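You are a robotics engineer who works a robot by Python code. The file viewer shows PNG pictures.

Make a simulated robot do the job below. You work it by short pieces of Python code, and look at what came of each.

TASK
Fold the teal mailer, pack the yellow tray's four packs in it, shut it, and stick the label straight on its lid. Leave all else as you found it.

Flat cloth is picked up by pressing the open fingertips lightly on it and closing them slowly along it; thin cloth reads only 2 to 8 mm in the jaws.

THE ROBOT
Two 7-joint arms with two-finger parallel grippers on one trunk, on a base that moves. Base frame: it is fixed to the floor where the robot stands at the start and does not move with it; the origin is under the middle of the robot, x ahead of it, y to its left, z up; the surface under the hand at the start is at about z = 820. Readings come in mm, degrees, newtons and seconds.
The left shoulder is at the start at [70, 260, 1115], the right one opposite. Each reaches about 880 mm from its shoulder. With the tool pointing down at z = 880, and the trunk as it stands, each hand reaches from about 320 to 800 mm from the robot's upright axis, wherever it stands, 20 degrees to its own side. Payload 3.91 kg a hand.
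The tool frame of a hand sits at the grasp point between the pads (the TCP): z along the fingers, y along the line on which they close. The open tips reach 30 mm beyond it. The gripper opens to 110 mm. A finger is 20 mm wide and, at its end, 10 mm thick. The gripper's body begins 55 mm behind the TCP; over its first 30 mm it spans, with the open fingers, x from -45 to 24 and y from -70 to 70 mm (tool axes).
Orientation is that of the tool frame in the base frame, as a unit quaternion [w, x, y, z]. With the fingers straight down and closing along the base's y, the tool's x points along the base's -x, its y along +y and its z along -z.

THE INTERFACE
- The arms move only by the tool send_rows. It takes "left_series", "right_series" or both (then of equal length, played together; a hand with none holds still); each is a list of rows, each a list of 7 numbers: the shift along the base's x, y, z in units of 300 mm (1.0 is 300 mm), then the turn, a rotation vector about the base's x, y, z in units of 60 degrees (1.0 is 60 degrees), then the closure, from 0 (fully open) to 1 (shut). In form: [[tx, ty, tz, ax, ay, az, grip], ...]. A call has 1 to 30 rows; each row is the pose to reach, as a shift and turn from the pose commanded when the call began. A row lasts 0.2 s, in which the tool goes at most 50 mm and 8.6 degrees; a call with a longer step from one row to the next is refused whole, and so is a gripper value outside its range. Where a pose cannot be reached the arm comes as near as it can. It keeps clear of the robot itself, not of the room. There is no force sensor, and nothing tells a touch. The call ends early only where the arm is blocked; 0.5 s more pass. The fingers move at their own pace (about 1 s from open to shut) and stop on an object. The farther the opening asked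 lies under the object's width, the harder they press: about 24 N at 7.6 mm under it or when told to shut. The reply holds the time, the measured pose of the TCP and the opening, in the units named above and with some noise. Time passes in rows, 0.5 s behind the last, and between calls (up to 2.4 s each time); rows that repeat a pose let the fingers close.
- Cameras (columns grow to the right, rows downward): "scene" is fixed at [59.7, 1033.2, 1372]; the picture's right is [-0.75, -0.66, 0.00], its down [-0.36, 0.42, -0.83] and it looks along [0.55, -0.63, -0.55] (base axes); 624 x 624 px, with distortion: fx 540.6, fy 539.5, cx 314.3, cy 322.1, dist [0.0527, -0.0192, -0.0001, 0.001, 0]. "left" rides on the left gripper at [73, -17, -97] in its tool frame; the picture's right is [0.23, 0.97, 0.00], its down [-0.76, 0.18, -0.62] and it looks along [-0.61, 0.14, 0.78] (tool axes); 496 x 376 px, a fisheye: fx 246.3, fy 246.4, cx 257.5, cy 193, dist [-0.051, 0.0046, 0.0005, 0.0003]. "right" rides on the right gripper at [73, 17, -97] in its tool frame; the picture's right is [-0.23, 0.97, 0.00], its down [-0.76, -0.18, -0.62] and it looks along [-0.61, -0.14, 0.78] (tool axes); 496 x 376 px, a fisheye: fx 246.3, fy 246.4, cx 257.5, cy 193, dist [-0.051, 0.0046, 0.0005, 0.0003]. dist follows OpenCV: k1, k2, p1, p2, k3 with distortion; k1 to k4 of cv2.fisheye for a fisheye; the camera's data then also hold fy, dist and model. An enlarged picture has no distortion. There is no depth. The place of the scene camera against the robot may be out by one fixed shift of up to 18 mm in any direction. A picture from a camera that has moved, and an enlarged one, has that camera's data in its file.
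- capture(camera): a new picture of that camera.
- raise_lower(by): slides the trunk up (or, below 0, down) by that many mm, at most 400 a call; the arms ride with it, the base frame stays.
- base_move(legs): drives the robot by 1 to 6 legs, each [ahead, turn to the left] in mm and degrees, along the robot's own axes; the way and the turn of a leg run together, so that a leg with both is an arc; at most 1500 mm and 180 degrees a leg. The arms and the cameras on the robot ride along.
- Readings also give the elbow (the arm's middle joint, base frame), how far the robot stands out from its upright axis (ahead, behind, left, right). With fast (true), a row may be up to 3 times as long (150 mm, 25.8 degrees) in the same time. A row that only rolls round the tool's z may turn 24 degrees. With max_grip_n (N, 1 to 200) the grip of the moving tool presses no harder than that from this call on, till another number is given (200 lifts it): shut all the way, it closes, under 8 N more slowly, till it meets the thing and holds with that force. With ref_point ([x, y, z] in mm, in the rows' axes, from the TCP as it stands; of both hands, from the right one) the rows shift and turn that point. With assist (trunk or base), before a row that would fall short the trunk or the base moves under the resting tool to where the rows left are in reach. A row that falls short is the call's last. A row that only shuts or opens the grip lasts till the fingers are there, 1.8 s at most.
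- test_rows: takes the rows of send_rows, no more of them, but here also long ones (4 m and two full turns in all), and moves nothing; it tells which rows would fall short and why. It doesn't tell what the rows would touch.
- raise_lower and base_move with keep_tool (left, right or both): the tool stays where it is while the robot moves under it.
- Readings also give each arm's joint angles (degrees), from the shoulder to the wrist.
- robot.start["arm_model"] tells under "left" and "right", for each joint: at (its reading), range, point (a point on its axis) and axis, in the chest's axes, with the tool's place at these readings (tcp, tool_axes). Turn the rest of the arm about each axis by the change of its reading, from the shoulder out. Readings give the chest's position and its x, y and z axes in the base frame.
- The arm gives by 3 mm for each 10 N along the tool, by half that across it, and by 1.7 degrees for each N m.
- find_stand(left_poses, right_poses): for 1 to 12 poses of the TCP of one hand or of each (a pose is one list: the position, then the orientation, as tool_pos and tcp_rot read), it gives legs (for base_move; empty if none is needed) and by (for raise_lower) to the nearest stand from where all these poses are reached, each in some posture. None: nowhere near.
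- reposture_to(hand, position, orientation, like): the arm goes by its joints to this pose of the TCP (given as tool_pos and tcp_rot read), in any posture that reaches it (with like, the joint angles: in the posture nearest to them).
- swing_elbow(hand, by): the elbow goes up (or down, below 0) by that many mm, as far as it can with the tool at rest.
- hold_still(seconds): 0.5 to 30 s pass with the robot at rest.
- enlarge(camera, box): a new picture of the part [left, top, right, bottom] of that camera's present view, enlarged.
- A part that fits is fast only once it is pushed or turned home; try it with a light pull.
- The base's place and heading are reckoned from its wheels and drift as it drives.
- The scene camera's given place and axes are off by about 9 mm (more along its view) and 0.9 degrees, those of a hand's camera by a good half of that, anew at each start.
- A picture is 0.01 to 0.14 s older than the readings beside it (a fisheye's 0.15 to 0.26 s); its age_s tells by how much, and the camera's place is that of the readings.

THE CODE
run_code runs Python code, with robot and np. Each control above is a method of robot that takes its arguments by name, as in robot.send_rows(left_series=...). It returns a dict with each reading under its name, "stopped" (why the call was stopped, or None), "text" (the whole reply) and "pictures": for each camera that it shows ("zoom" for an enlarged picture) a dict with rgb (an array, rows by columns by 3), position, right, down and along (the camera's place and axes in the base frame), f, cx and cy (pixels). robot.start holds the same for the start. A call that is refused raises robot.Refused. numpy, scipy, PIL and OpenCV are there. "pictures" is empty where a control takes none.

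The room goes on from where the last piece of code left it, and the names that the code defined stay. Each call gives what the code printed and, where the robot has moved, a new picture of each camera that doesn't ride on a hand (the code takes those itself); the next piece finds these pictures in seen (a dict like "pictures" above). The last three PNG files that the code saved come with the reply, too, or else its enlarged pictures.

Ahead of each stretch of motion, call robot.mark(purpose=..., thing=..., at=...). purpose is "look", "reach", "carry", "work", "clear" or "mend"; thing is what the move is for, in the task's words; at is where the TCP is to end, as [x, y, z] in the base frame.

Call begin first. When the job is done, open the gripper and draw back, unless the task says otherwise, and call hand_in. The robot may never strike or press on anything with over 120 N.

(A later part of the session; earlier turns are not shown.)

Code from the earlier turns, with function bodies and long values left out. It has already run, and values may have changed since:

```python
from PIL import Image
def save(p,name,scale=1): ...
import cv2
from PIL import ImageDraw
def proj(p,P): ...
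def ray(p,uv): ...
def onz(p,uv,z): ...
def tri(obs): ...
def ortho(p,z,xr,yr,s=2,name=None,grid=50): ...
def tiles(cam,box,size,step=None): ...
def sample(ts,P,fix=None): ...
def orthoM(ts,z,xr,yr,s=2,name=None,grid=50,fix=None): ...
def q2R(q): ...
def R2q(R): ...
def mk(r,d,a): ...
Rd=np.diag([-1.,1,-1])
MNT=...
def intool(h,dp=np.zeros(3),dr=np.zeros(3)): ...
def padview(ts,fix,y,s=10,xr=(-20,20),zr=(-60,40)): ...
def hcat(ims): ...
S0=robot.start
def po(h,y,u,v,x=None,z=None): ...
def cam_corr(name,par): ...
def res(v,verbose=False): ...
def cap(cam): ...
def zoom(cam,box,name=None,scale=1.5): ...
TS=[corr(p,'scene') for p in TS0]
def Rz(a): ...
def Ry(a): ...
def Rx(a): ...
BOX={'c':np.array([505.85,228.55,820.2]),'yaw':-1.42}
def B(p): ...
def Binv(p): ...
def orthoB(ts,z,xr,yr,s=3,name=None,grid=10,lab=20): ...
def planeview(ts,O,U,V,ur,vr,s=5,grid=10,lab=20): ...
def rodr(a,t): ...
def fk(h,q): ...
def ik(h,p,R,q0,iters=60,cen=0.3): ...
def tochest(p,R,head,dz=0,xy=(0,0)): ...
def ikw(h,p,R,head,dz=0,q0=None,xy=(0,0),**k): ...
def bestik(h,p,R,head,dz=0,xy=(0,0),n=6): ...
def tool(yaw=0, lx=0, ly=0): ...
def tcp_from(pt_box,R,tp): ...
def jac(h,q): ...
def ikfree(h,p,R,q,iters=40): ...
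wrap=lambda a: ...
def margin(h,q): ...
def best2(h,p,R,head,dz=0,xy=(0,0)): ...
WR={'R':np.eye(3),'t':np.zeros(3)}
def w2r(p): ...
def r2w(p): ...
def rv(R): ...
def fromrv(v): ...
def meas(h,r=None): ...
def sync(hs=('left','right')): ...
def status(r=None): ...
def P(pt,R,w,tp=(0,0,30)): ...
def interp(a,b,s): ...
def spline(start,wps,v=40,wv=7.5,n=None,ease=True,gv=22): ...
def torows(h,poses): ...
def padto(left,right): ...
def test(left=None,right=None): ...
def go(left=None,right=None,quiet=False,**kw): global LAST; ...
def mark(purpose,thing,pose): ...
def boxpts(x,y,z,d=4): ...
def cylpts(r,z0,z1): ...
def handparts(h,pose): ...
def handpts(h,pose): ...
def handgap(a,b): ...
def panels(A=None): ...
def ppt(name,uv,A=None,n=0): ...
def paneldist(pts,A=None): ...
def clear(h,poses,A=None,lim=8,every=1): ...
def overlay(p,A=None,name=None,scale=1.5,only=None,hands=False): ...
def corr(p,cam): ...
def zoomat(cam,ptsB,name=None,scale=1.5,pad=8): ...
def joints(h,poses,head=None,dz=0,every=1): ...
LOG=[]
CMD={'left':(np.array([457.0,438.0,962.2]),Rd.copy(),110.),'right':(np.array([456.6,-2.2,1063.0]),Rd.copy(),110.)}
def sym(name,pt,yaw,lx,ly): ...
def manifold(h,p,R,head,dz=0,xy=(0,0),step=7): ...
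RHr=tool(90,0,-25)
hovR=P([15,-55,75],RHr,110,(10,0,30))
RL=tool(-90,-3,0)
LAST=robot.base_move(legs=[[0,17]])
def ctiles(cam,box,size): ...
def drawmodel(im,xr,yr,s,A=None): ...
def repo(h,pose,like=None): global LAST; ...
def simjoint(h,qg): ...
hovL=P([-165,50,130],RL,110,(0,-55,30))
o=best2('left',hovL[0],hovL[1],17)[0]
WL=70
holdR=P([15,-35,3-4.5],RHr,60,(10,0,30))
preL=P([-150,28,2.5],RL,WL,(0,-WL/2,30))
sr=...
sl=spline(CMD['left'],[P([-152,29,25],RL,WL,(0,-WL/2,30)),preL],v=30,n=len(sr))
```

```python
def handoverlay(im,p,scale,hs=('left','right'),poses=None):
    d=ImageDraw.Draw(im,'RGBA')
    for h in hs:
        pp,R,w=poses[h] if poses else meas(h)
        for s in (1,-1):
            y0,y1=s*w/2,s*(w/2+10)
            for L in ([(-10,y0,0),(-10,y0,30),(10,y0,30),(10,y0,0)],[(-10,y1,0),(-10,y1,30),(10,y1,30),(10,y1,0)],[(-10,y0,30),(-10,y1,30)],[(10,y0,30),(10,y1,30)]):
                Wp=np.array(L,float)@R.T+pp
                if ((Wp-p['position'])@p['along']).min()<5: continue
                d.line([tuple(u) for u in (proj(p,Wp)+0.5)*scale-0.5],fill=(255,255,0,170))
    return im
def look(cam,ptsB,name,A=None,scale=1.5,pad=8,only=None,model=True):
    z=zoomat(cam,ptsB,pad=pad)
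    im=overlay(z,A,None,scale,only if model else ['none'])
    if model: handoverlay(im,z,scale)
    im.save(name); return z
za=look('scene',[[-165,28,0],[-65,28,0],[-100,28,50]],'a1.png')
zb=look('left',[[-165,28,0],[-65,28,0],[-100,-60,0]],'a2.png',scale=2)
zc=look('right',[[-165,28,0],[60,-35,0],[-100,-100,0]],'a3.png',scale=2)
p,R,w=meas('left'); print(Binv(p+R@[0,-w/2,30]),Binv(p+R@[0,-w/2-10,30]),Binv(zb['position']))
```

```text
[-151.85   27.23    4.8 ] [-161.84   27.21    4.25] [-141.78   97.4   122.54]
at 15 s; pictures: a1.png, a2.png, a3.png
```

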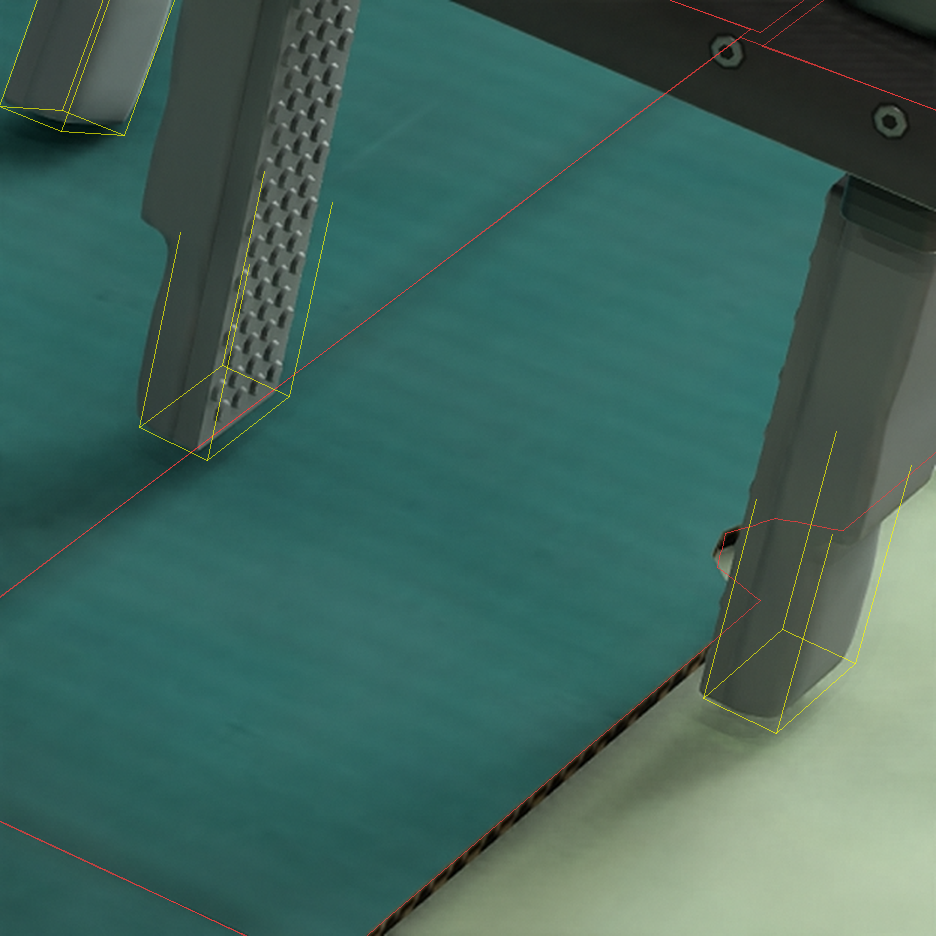

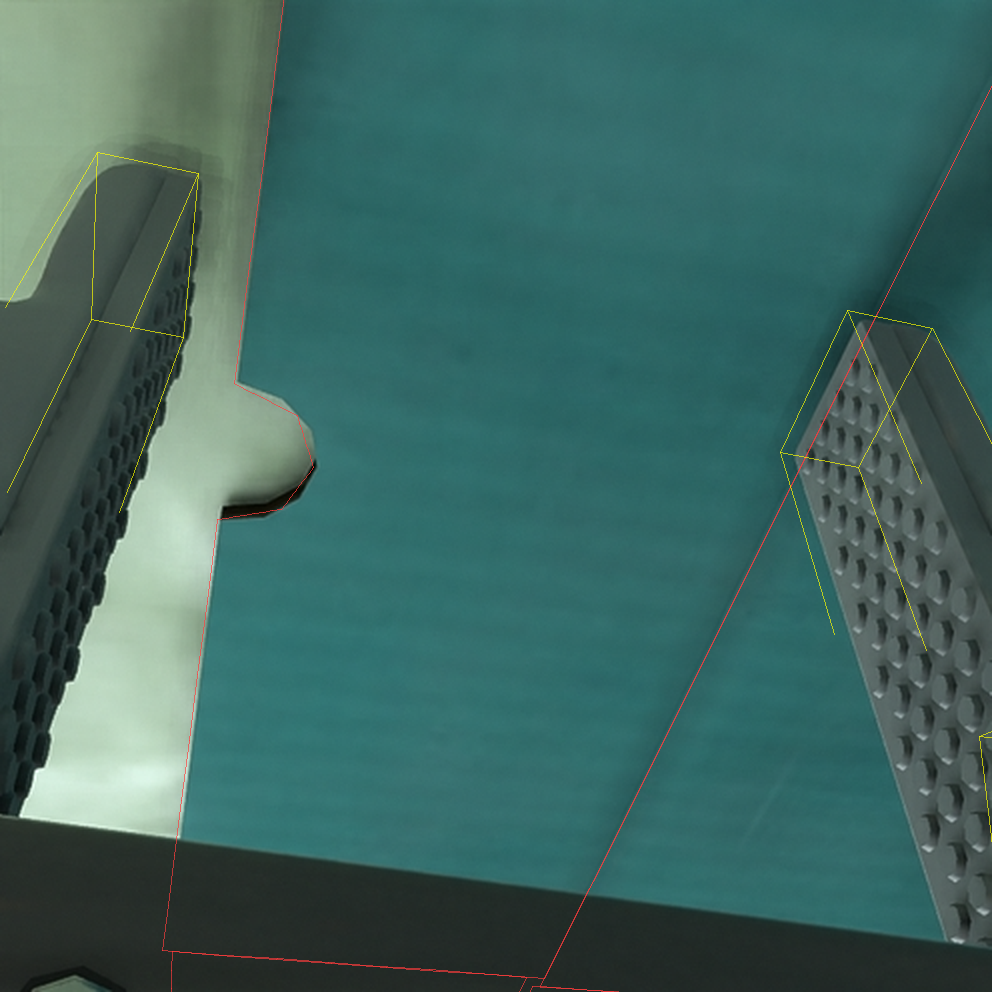

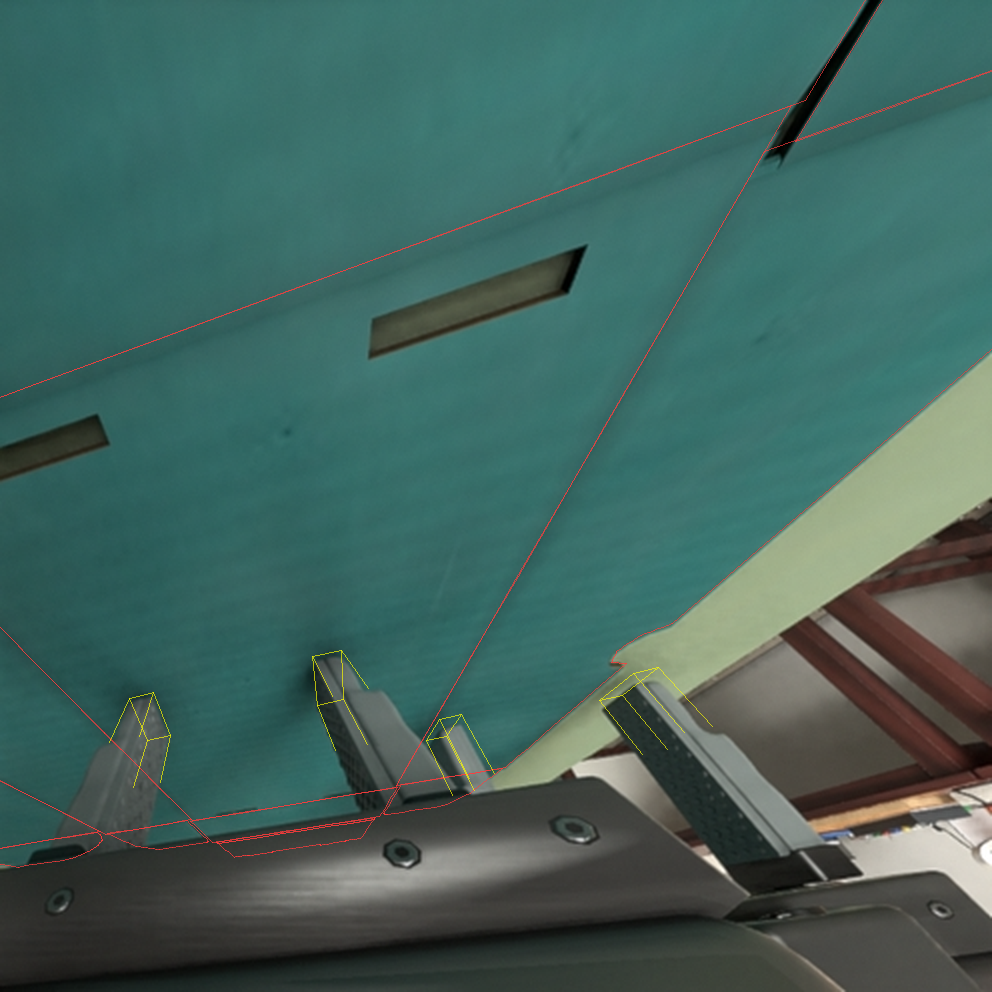

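```python
def fresh(h):
    p=robot.capture(camera=h)['pictures'][h]; C=np.array([p['right'],p['down'],p['along']]).T; Rt=C@MNT[h][1].T
    return r2w(p['position']-Rt@MOFF[h]),WR['R'].T@Rt
MOFF={'left':Rd.T@(np.array([384.6,421.1,1059.0])-S0['left_tool_pos']),'right':Rd.T@(np.array([383.6,15,1159.1])-S0['right_tool_pos'])}; print(MOFF)
MOFF={h:MNT[h][0] for h in MNT}
for i in range(3):
    for h in ('left','right'):
        p,R=fresh(h); print(h,(Rz(BOX['yaw']).T@(p-CMD[h][0])).round(1),rv(R@CMD[h][1].T).round(2))
print(seen['scene'].keys())
```

```text
{'left': array([ 72.5, -17. , -96.8]), 'right': array([ 72.8,  17.2, -96. ])}
left [-0.7 -0.4  2.6] [-0.17 -0.06  0.1 ]
right [0.4 0.7 4.8] [ 0.36 -0.01  0.05]
left [-0.7 -0.4  2.6] [-0.17 -0.06  0.1 ]
right [0.4 0.7 4.8] [ 0.36 -0.01  0.05]
left [-0.7 -0.4  2.6] [-0.17 -0.06  0.1 ]
right [0.4 0.7 4.8] [ 0.36 -0.01  0.05]
dict_keys(['position', 'right', 'down', 'along', 'f', 'cx', 'cy', 'fy', 'dist', 'model', 'age_s', 'rgb'])
at 15 s; pictures: none, as the robot has not moved
```

```python
holdR=P([15,-35,3-7],RHr,60,(10,0,30))
tpL=(0,-WL/2,30)
sl=[P([-149,28,0],RL,WL,tpL),P([-148,28,-2.3],RL,WL,tpL),P([-145,28,-2.3],RL,WL,tpL),P([-141.8,28,-2.3],RL,WL,tpL)]
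mark('work','teal mailer front wall',sl[-1])
go(sl,[holdR])
p,R,w=meas('left'); print(Binv(p+R@[0,-w/2,30]),Binv(p+R@[0,-w/2-10,30]))
p,R=fresh('left'); print(Binv(p+R@[0,-w/2,30]))
za=look('scene',[[-165,28,0],[-125,28,0],[-140,28,30]],'a1.png',model=False,scale=1.2)
zb=look('left',[[-165,28,0],[-65,28,0],[-100,-60,0]],'a2.png',scale=1.6)
```

```text
left tipB [-111.7   26.4    1.2] meas-cmd [-4.4 -1.6  1.7] [-0.1  0.8 -0. ] w 71.3 q [ 115   14 -127  118  -52    6   81]
right tipB [ 15.  -25.7   6.7] meas-cmd [-0.1  0.   6.4] [ 0.4 -0.2  0.2] w 60.4 q [ 101    8 -114   93  -42    4  106]
t 16.4 stopped None chest [-1.0, -0.8, 1115.7]
[-147.32   26.42   -0.14] [-157.31   26.42   -0.52]
[-145.78   26.98    1.04]
at 16 s; pictures: scene, a1.png, a2.png
```

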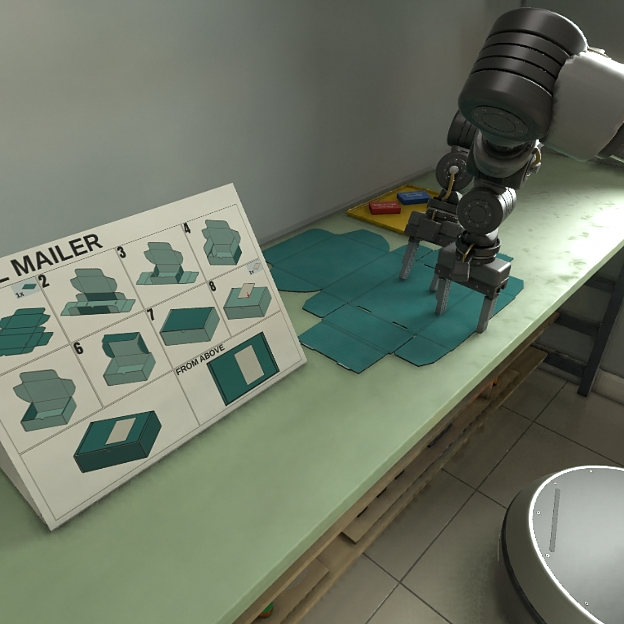

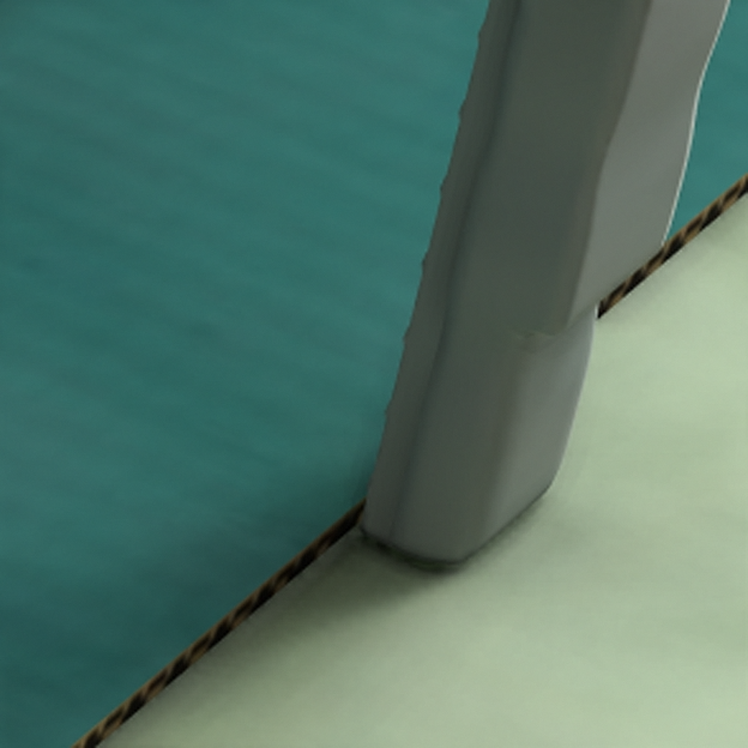

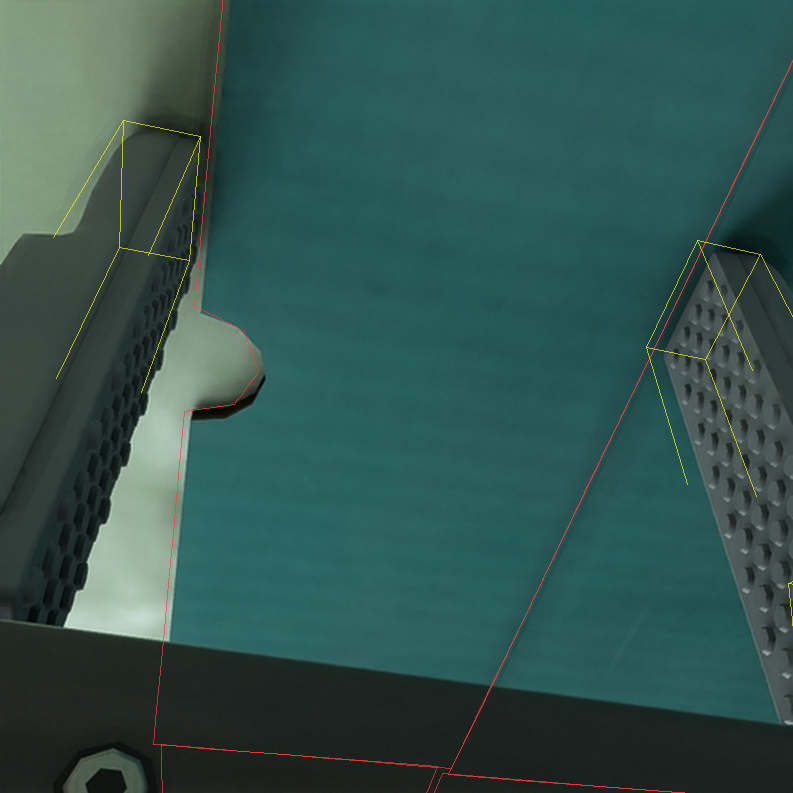

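```python
def fw_edge(phi,d,n=-0.7):
    a=np.radians(phi); return np.array([-75,28,1.5])+(70.7-d)*np.array([-np.cos(a),0,np.sin(a)])+n*np.array([np.sin(a),0,np.cos(a)])
phis=[1,5,11,18,26,35,44,53,62,71,80,88,92]
sl=[P(fw_edge(f,np.interp(f,[0,20,90],[4.6,4.6,3.2])),tool(-90,np.interp(f,[0,60,92],[-3,-3,3]),0),WL,tpL) for f in phis]
print(min(handgap(a,CMD['right']) for a in sl)); test(sl)
mark('work','teal mailer front wall',sl[-1])
go(sl)
za=look('scene',[[-150,190,0],[-150,-190,0],[-75,0,100]],'a1.png',A={'F':90})
zb=look('left',[[-165,28,0],[-30,28,70],[-100,-100,0],[-75,120,0]],'a2.png',scale=2,A={'F':90})
```

```text
26.588826891367507
TEST: every row is in reach
left tipB [-39.6  26.7  68.1] meas-cmd [-1.3 -1.3  1. ] [ 0.1 -0.2 -0.1] w 70.5 q [ 120    8 -128   98  -55   28   69]
right tipB [ 15.5 -26.    6.8] meas-cmd [ 0.3 -0.2  6.5] [ 0.3 -0.2 -0.1] w 59.6 q [ 101    8 -114   93  -42    4  106]
t 19.8 stopped None chest [-0.7, -0.6, 1115.6]
at 20 s; pictures: scene, a1.png, a2.png
```

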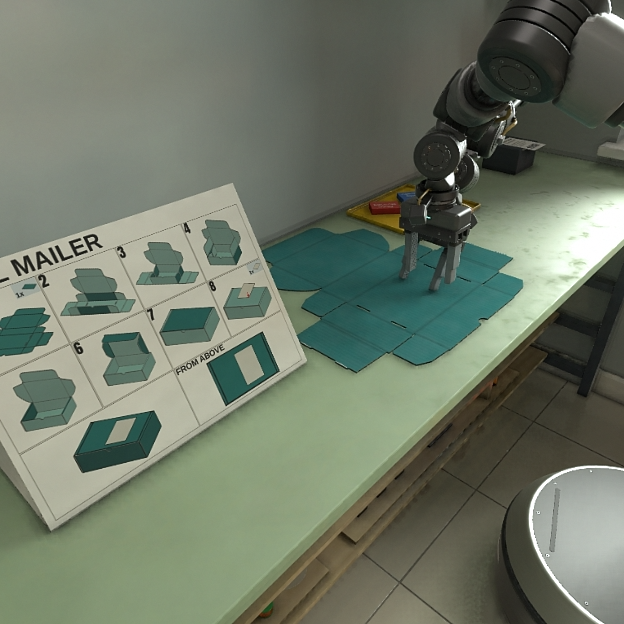

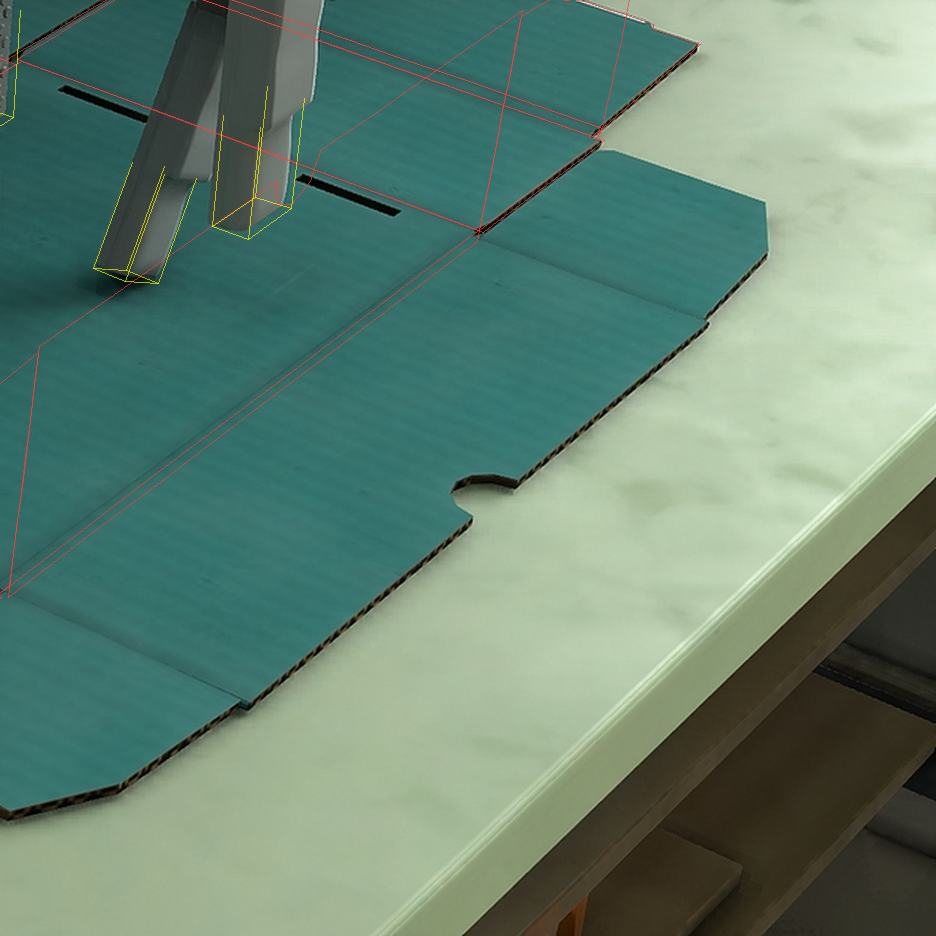

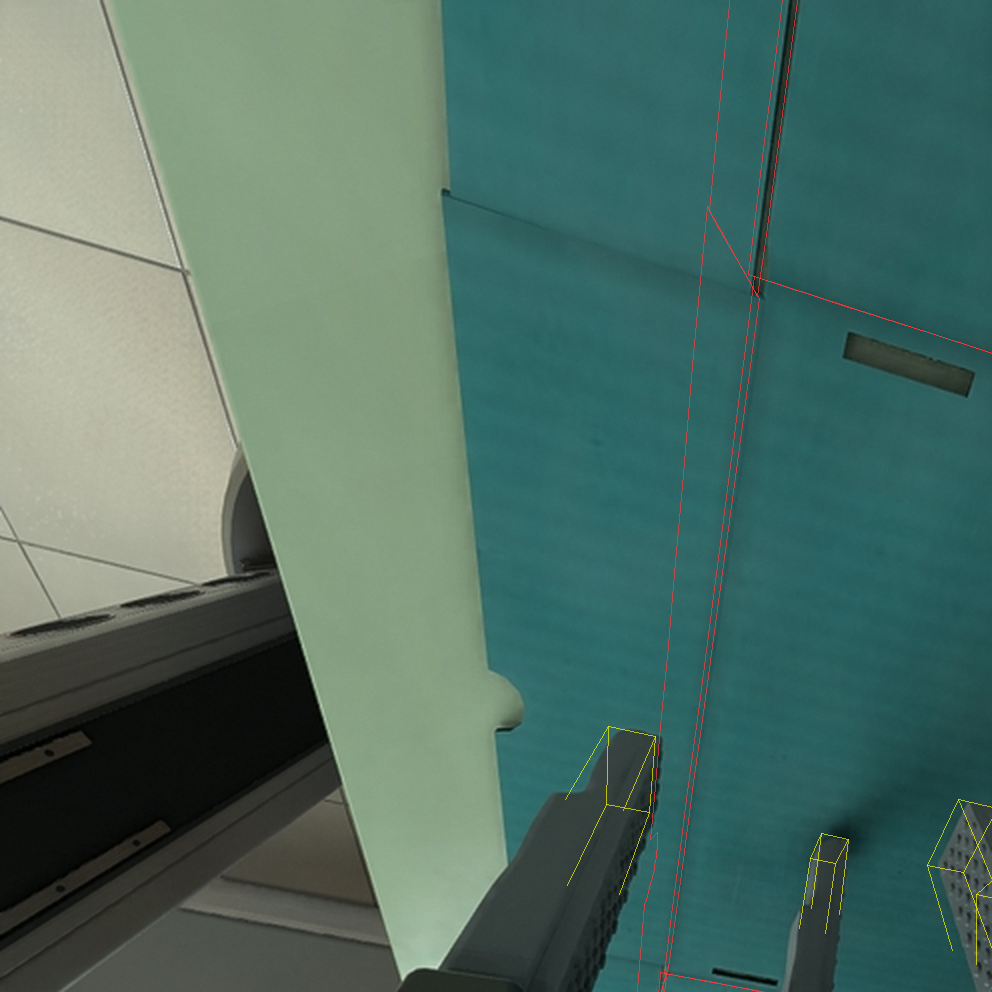

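```python
TS3=ctiles('scene',[290,230,540,385],104)
a=orthoB(TS,3,(-160,100),(-280,280),2.5,grid=0); b=orthoB(TS3,3,(-160,100),(-280,280),2.5,grid=0)
A_=np.array(a.convert('L')); B_=np.array(b.convert('L'))
Image.fromarray(np.dstack([A_,B_,B_])).save('a1.png')
def shift(x0,x1,y0,y1):
    a=np.array(orthoB(TS,3,(x0,x1),(y0,y1),5,grid=0).convert('L')).astype(np.float32); b=np.array(orthoB(TS3,3,(x0-6,x1+6),(y0-6,y1+6),5,grid=0).convert('L')).astype(np.float32)
    m=cv2.matchTemplate(b,a,cv2.TM_CCOEFF_NORMED); i,j=np.unravel_index(m.argmax(),m.shape); return (30-i)/5,(30-j)/5,round(float(m.max()),2)
for n,bx in dict(slotFL=(-62,-18,100,125),iwLF=(-85,-20,245,275),owLF=(-90,-65,175,200),earFL=(-150,-115,150,195),notch=(-152,-128,-15,15),earFR=(-150,-115,-195,-150),iwRF=(-80,-20,-275,-245)).items(): print(n,shift(*bx))
```

```text
slotFL (np.float64(2.8), np.float64(0.0), 0.99)
iwLF (np.float64(4.0), np.float64(0.0), 0.99)
owLF (np.float64(3.4), np.float64(0.2), 0.99)
earFL (np.float64(3.6), np.float64(0.2), 0.98)
notch (np.float64(2.6), np.float64(-0.2), 0.98)
earFR (np.float64(1.8), np.float64(-0.6), 1.0)
iwRF (np.float64(0.8), np.float64(-0.2), 0.99)
at 20 s; pictures: a1.png
```

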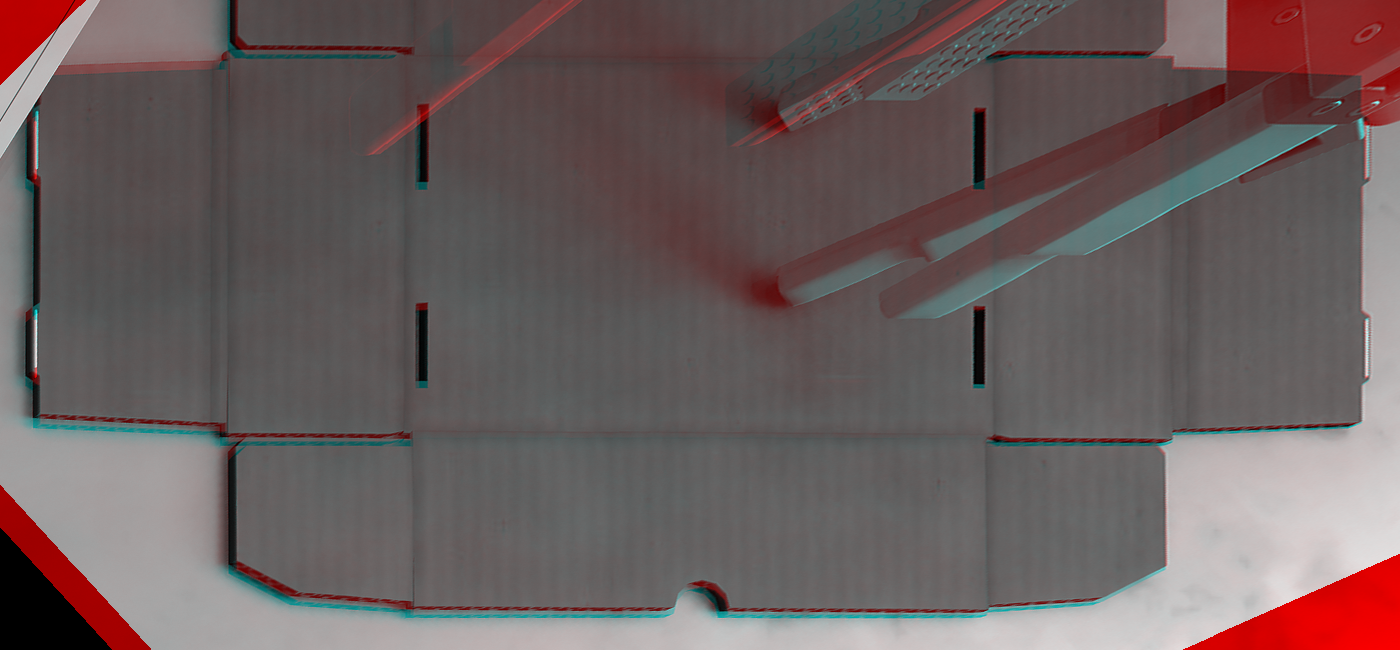

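```python
BOX['c']=BOX['c']+Rz(BOX['yaw'])@[2.35,0,0]; BOX['yaw']-=0.35
WL=100; tpL=(0,-WL/2,30); RL=tool(-90,-3,0)
holdR2=(CMD['right'][0]+[0,0,-2.5],CMD['right'][1],60.)
sl=spline(CMD['left'],[P([-125,28,45],RL,WL,tpL),P([-150,28,12],RL,WL,tpL),P([-150,28,1],RL,WL,tpL)],v=35)+[P([-148.5,28,-2.3],RL,WL,tpL),P([-145.5,28,-2.3],RL,WL,tpL),P([-142.7,28,-2.3],RL,WL,tpL)]
sr=[CMD['right']]*3+[holdR2]
mark('mend','teal mailer front wall',sl[-1])
go(sl,sr)
p,R,w=meas('left'); print(Binv(p+R@[0,-w/2,30]),Binv(p+R@[0,-w/2-10,30]))
p,R=fresh('left'); print(Binv(p+R@[0,-w/2,30]),rv(R@CMD['left'][1].T))
za=look('scene',[[-160,28,0],[-135,28,0],[-140,28,15]],'a1.png',model=False,scale=1.2)
zb=look('left',[[-160,28,0],[-135,28,0],[-145,55,0]],'a2.png',scale=1.6,model=False)
```

```text
left tipB [-96.5  27.3   1.8] meas-cmd [-3.2 -0.7  1.5] [0.  0.9 0. ] w 101.1 q [ 115   13 -128  114  -51    8   78]
right tipB [ 13.3 -25.8   6.7] meas-cmd [ 0.2 -0.2  8.9] [ 0.5 -0.4 -0.2] w 59.6 q [ 102    8 -115   93  -41    4  106]
t 21.7 stopped None chest [-1.8, 0.0, 1113.0]
[-147.     27.3    -0.04] [-156.99   27.3    -0.41]
[-146.76   27.14    0.55] [0.22 0.8  0.18]
at 22 s; pictures: scene, a1.png, a2.png
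```

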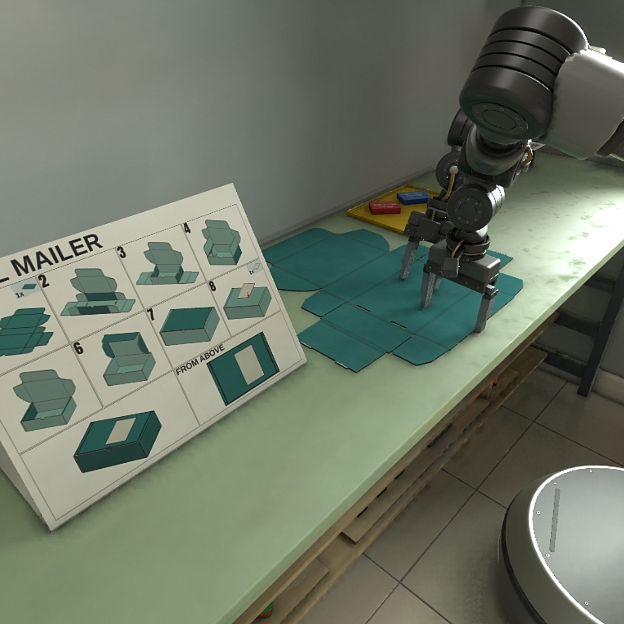

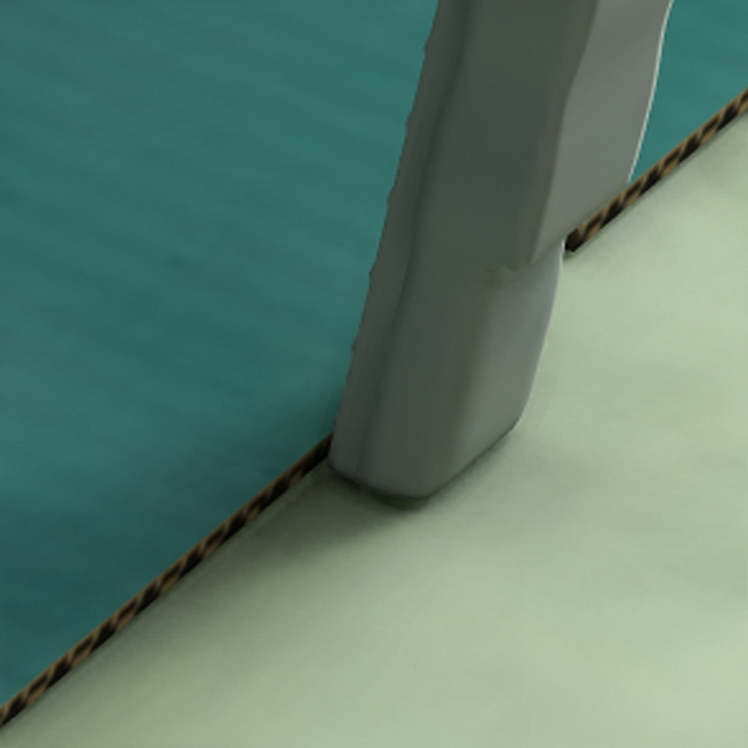

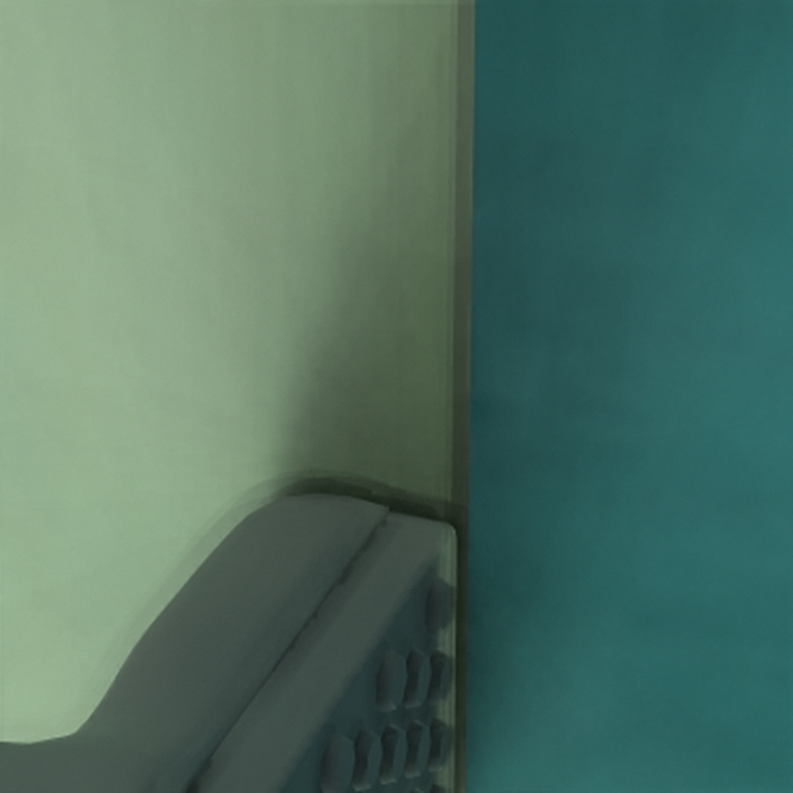

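```python
sl=[P([-142.5,28,1.5],RL,WL,tpL),P([-142.0,28,7.5],RL,WL,tpL)]
mark('work','teal mailer front wall',sl[-1])
go(sl)
p,R,w=meas('left'); print(Binv(p+R@[0,-w/2,30]),Binv(p+R@[0,-w/2-10,30]))
p,R=fresh('left'); print(Binv(p+R@[0,-w/2,30]),rv(R@CMD['left'][1].T))
za=look('scene',[[-160,58,0],[-135,-10,0],[-140,28,15]],'a1.png',scale=1.2,only=['F','FL','base'])
zb=look('left',[[-160,28,0],[-135,28,0],[-145,55,0]],'a2.png',scale=1.6,model=False)
```

```text
left tipB [-95.6  27.4   9.3] meas-cmd [-3.1 -0.7 -0.8] [0.1 0.7 0.2] w 101.8 q [ 116   13 -128  115  -51    9   78]
right tipB [ 13.3 -25.8   6.7] meas-cmd [ 0.2 -0.2  8.9] [ 0.5 -0.4 -0.2] w 59.6 q [ 102    8 -115   93  -41    4  106]
t 22.4 stopped None chest [-1.9, 0.2, 1112.9]
[-146.41   27.22    7.24] [-156.4    27.19    6.83]
[-145.7    28.75    6.86] [0.11 0.56 0.13]
at 22 s; pictures: scene, a1.png, a2.png
```

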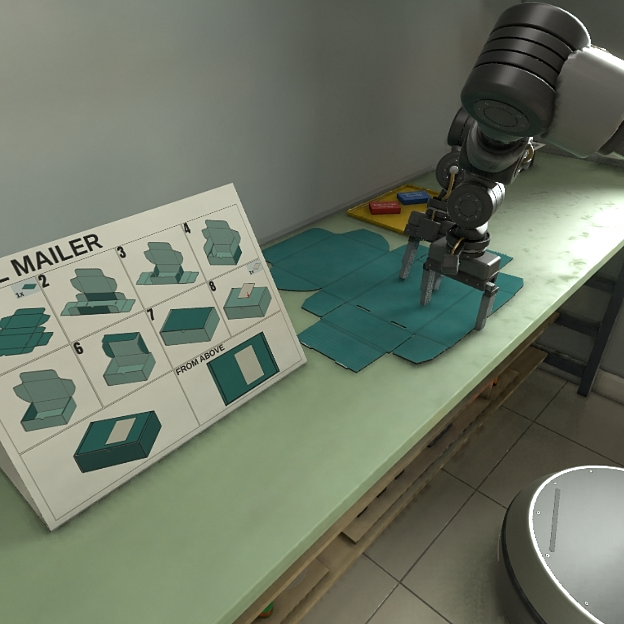

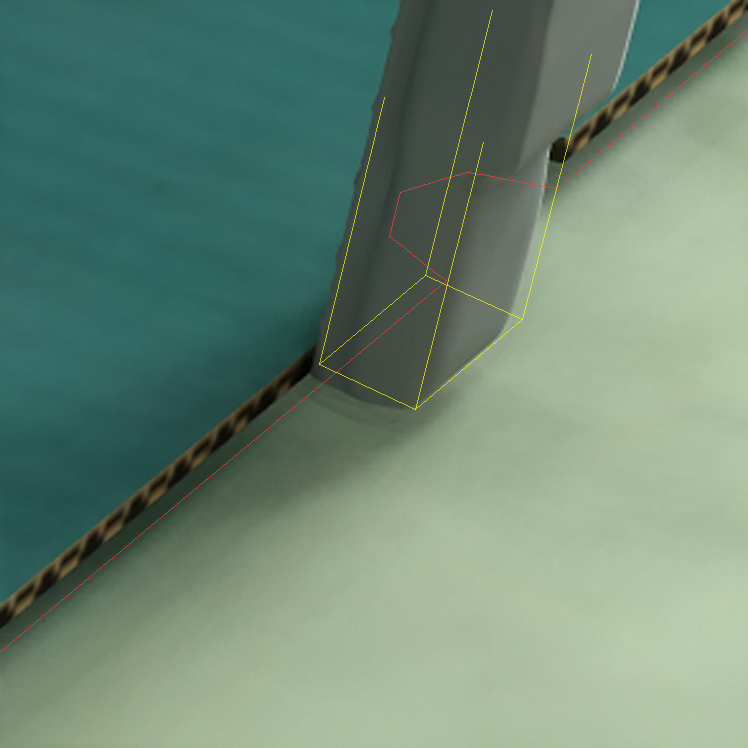

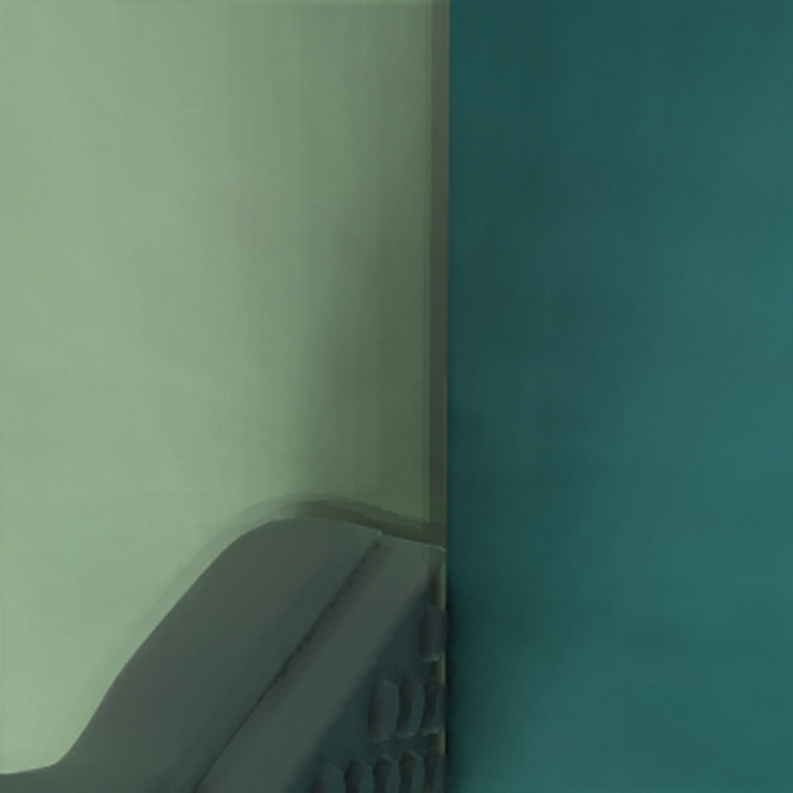

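```python
sl=[P(fw_edge(f,3.6,-1.0),RL,WL,tpL) for f in (9,14,19,24,28)]
mark('work','teal mailer front wall',sl[-1])
go(sl)
p,R,w=meas('left'); print(Binv(p+R@[0,-w/2,30]),fw_edge(28,0))
za=look('scene',[[-150,70,30],[-125,-20,30],[-140,28,45]],'a1.png',scale=1.2,only=['F','FL','base'],A={'F':28})
zb=look('scene',[[-150,190,0],[-150,-190,0],[-75,0,100]],'a2.png',A={'F':28})
```

```text
left tipB [-89.8  28.5  32.9] meas-cmd [-4.8  0.4 -1.8] [0.1 0.5 0.2] w 101.7 q [ 118   13 -126  114  -53   12   78]
right tipB [ 13.6 -25.7   6.7] meas-cmd [ 0.5 -0.1  8.9] [ 0.6 -0.2 -0.4] w 59.5 q [ 102    8 -115   93  -41    4  106]
t 23.9 stopped None chest [-1.7, 0.4, 1113.0]
[-140.6    28.37   30.7 ] [-137.75   28.     34.07]
at 24 s; pictures: scene, a1.png, a2.png
```

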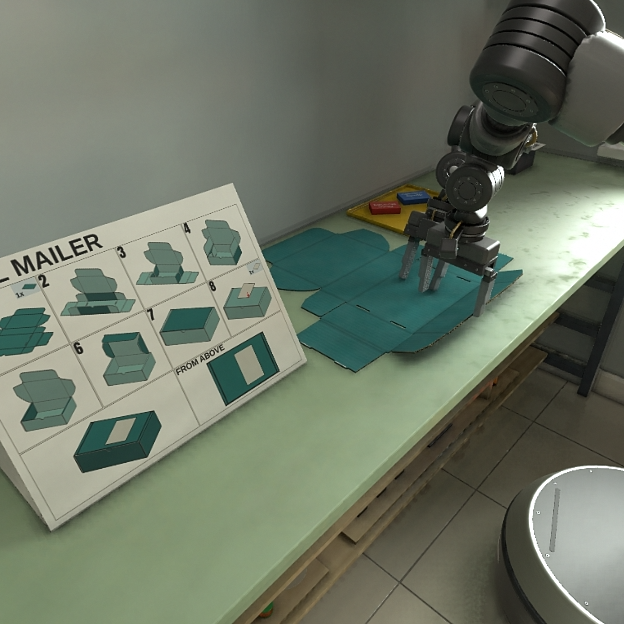

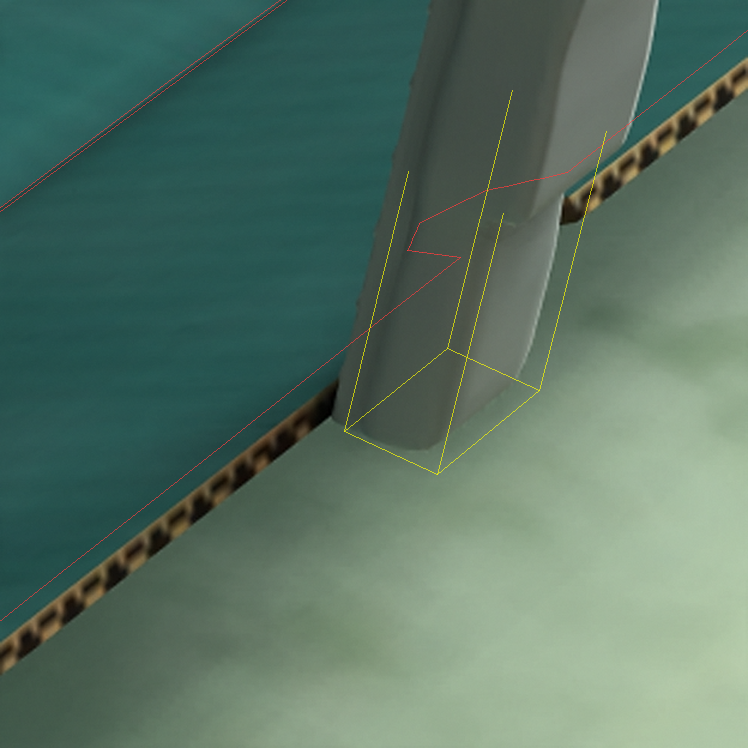

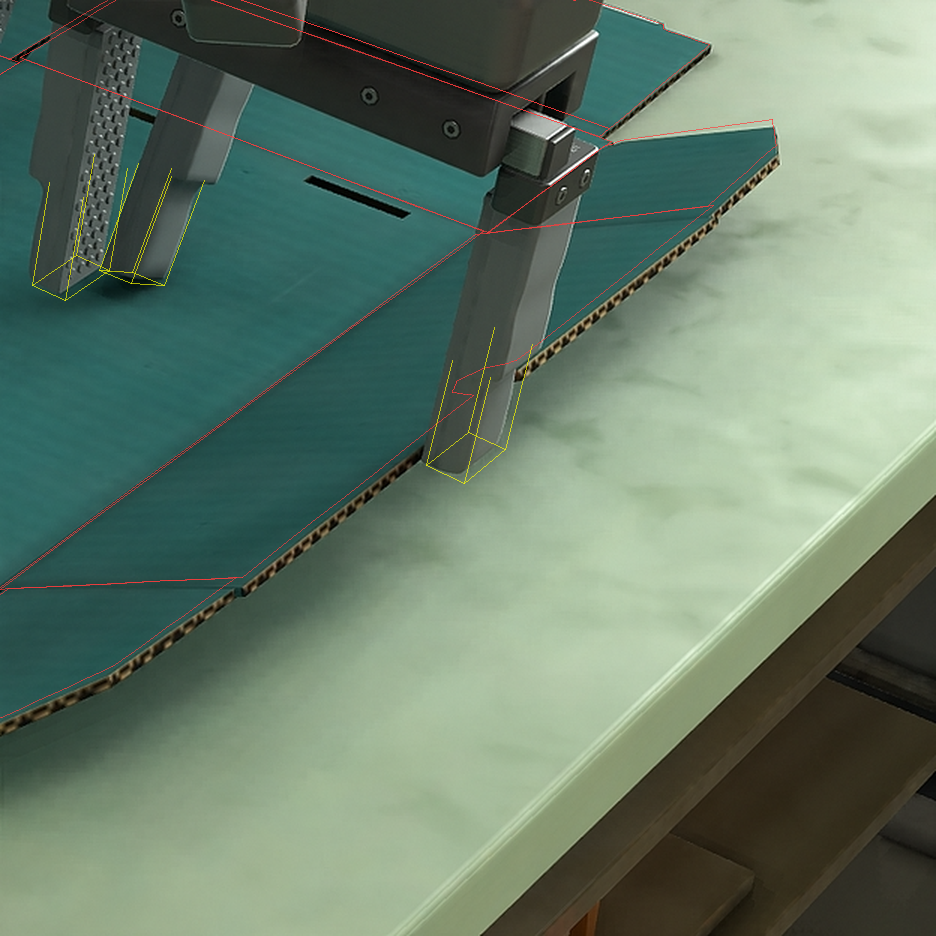

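```python
sl=[P(fw_edge(f,d,-1.0),RL,WL,tpL) for f,d in ((33,4.2),(39,4.6),(46,5.0),(53,5.3),(60,5.5))]
print(min(handgap(a,CMD['right']) for a in sl))
mark('work','teal mailer front wall',sl[-1])
go(sl)
p,R,w=meas('left'); print(Binv(p+R@[0,-w/2,30]),fw_edge(60,0))
p,R=fresh('left'); print(Binv(p+R@[0,-w/2,30]),Rz(BOX['yaw']).T@(p-CMD['left'][0]),rv(R@CMD['left'][1].T))
za=look('scene',[[-130,70,50],[-105,-20,50],[-120,28,75]],'a1.png',scale=1.2,only=['F','FL','base'],A={'F':58})
zb=look('scene',[[-150,190,0],[-150,-190,0],[-75,0,100]],'a2.png',A={'F':58})
```

```text
26.91399565232709
left tipB [-62.3  28.2  60.3] meas-cmd [-3.3  0.1  0.3] [0.3 0.9 0.2] w 101.3 q [ 121   11 -126  108  -53   18   74]
right tipB [ 13.6 -25.7   6.7] meas-cmd [ 0.5 -0.1  8.9] [ 0.5 -0.3 -0.4] w 59.5 q [ 102    8 -115   93  -41    4  106]
t 25.3 stopped None chest [-2.0, -0.2, 1114.3]
[-112.91   28.1    58.46] [-110.96   28.     62.38]
[-112.4    27.3    59.71] [-2.79 -0.86  1.53] [0.36 0.86 0.02]
at 25 s; pictures: scene, a1.png, a2.png
```

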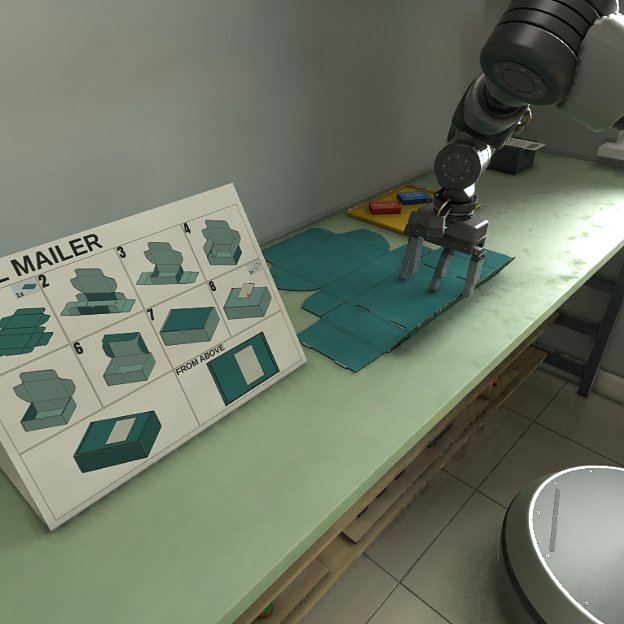

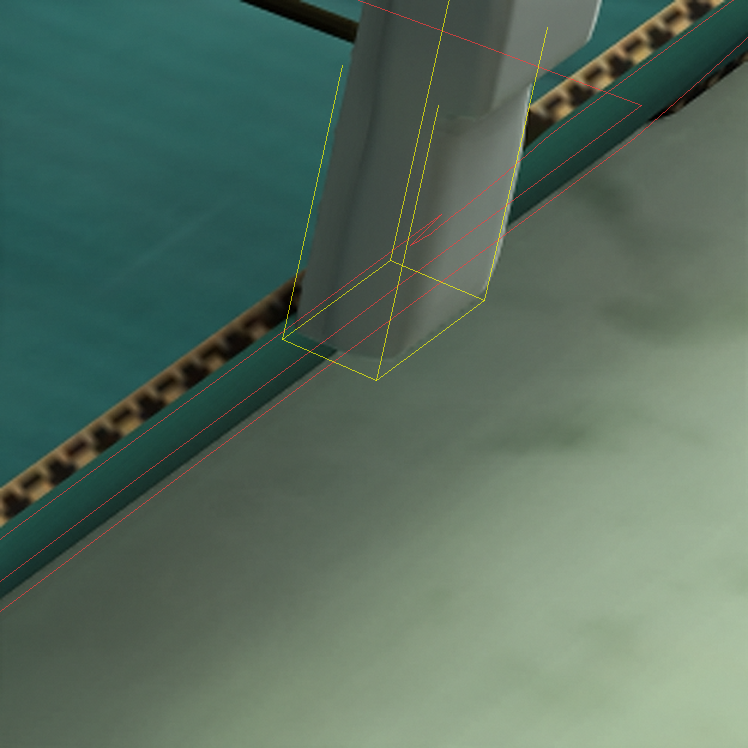

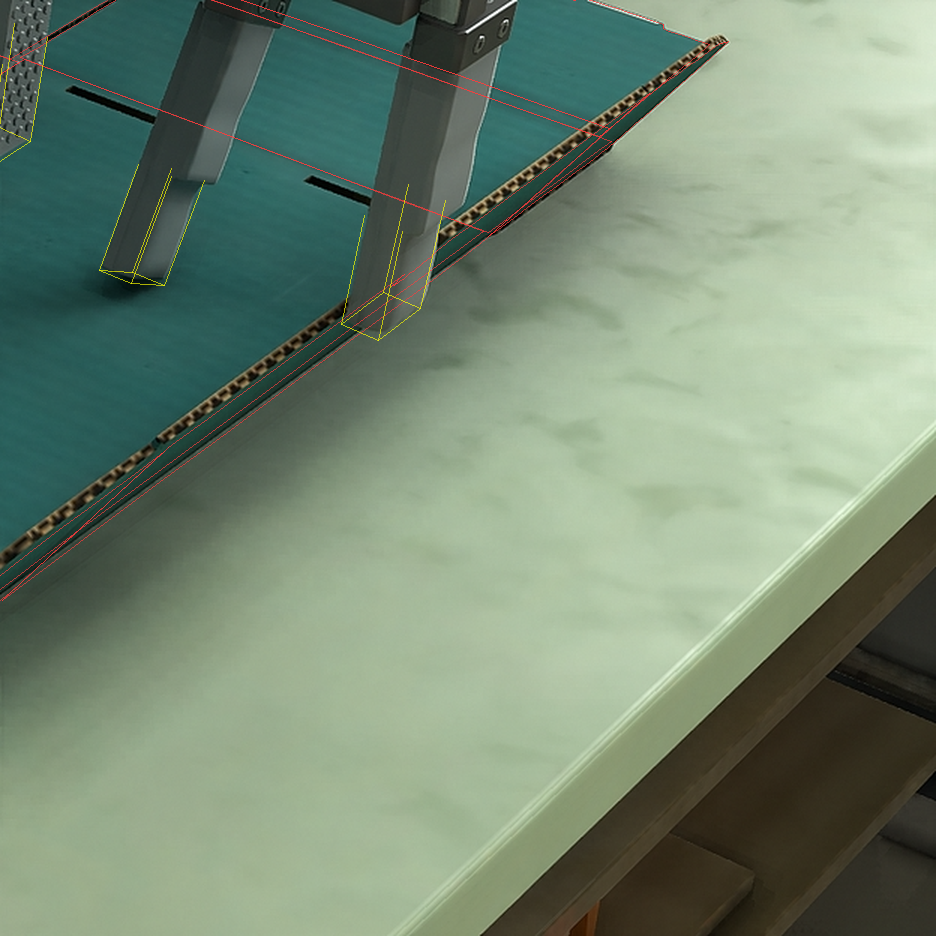

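```python
def fw_push(phi,z):  # fingertip edge on the wall's outer face at height z
    a=np.radians(phi); return np.array([-75-(z-1.5)/np.tan(a)-1.5/np.sin(a),28,z])
sl=[P([x,28,57],RL,WL,tpL) for x in (-102,-92,-82,-72)]+[P(fw_push(105,57)+[1.5,0,0],RL,WL,tpL)]
print(min(handgap(a,CMD['right']) for a in sl))
mark('work','teal mailer front wall',sl[-1])
go(sl)
zb=look('scene',[[-150,190,0],[-150,-190,0],[-75,0,100]],'a1.png',A={'F':105})
p,R,w=meas('left'); print(Binv(p+R@[0,-w/2,30]))
```

```text
25.196405906810273
left tipB [-13.4  28.5  58.6] meas-cmd [-3.   0.4 -1. ] [0.2 0.4 0.5] w 100.8 q [ 118    8 -127   95  -54   22   68]
right tipB [ 13.6 -25.7   6.7] meas-cmd [ 0.5 -0.1  8.9] [ 0.6 -0.2 -0.4] w 59.5 q [ 102    8 -115   93  -41    4  106]
t 26.9 stopped None chest [-1.6, -0.2, 1114.2]
[-63.78  28.08  56.35]
at 27 s; pictures: scene, a1.png
```

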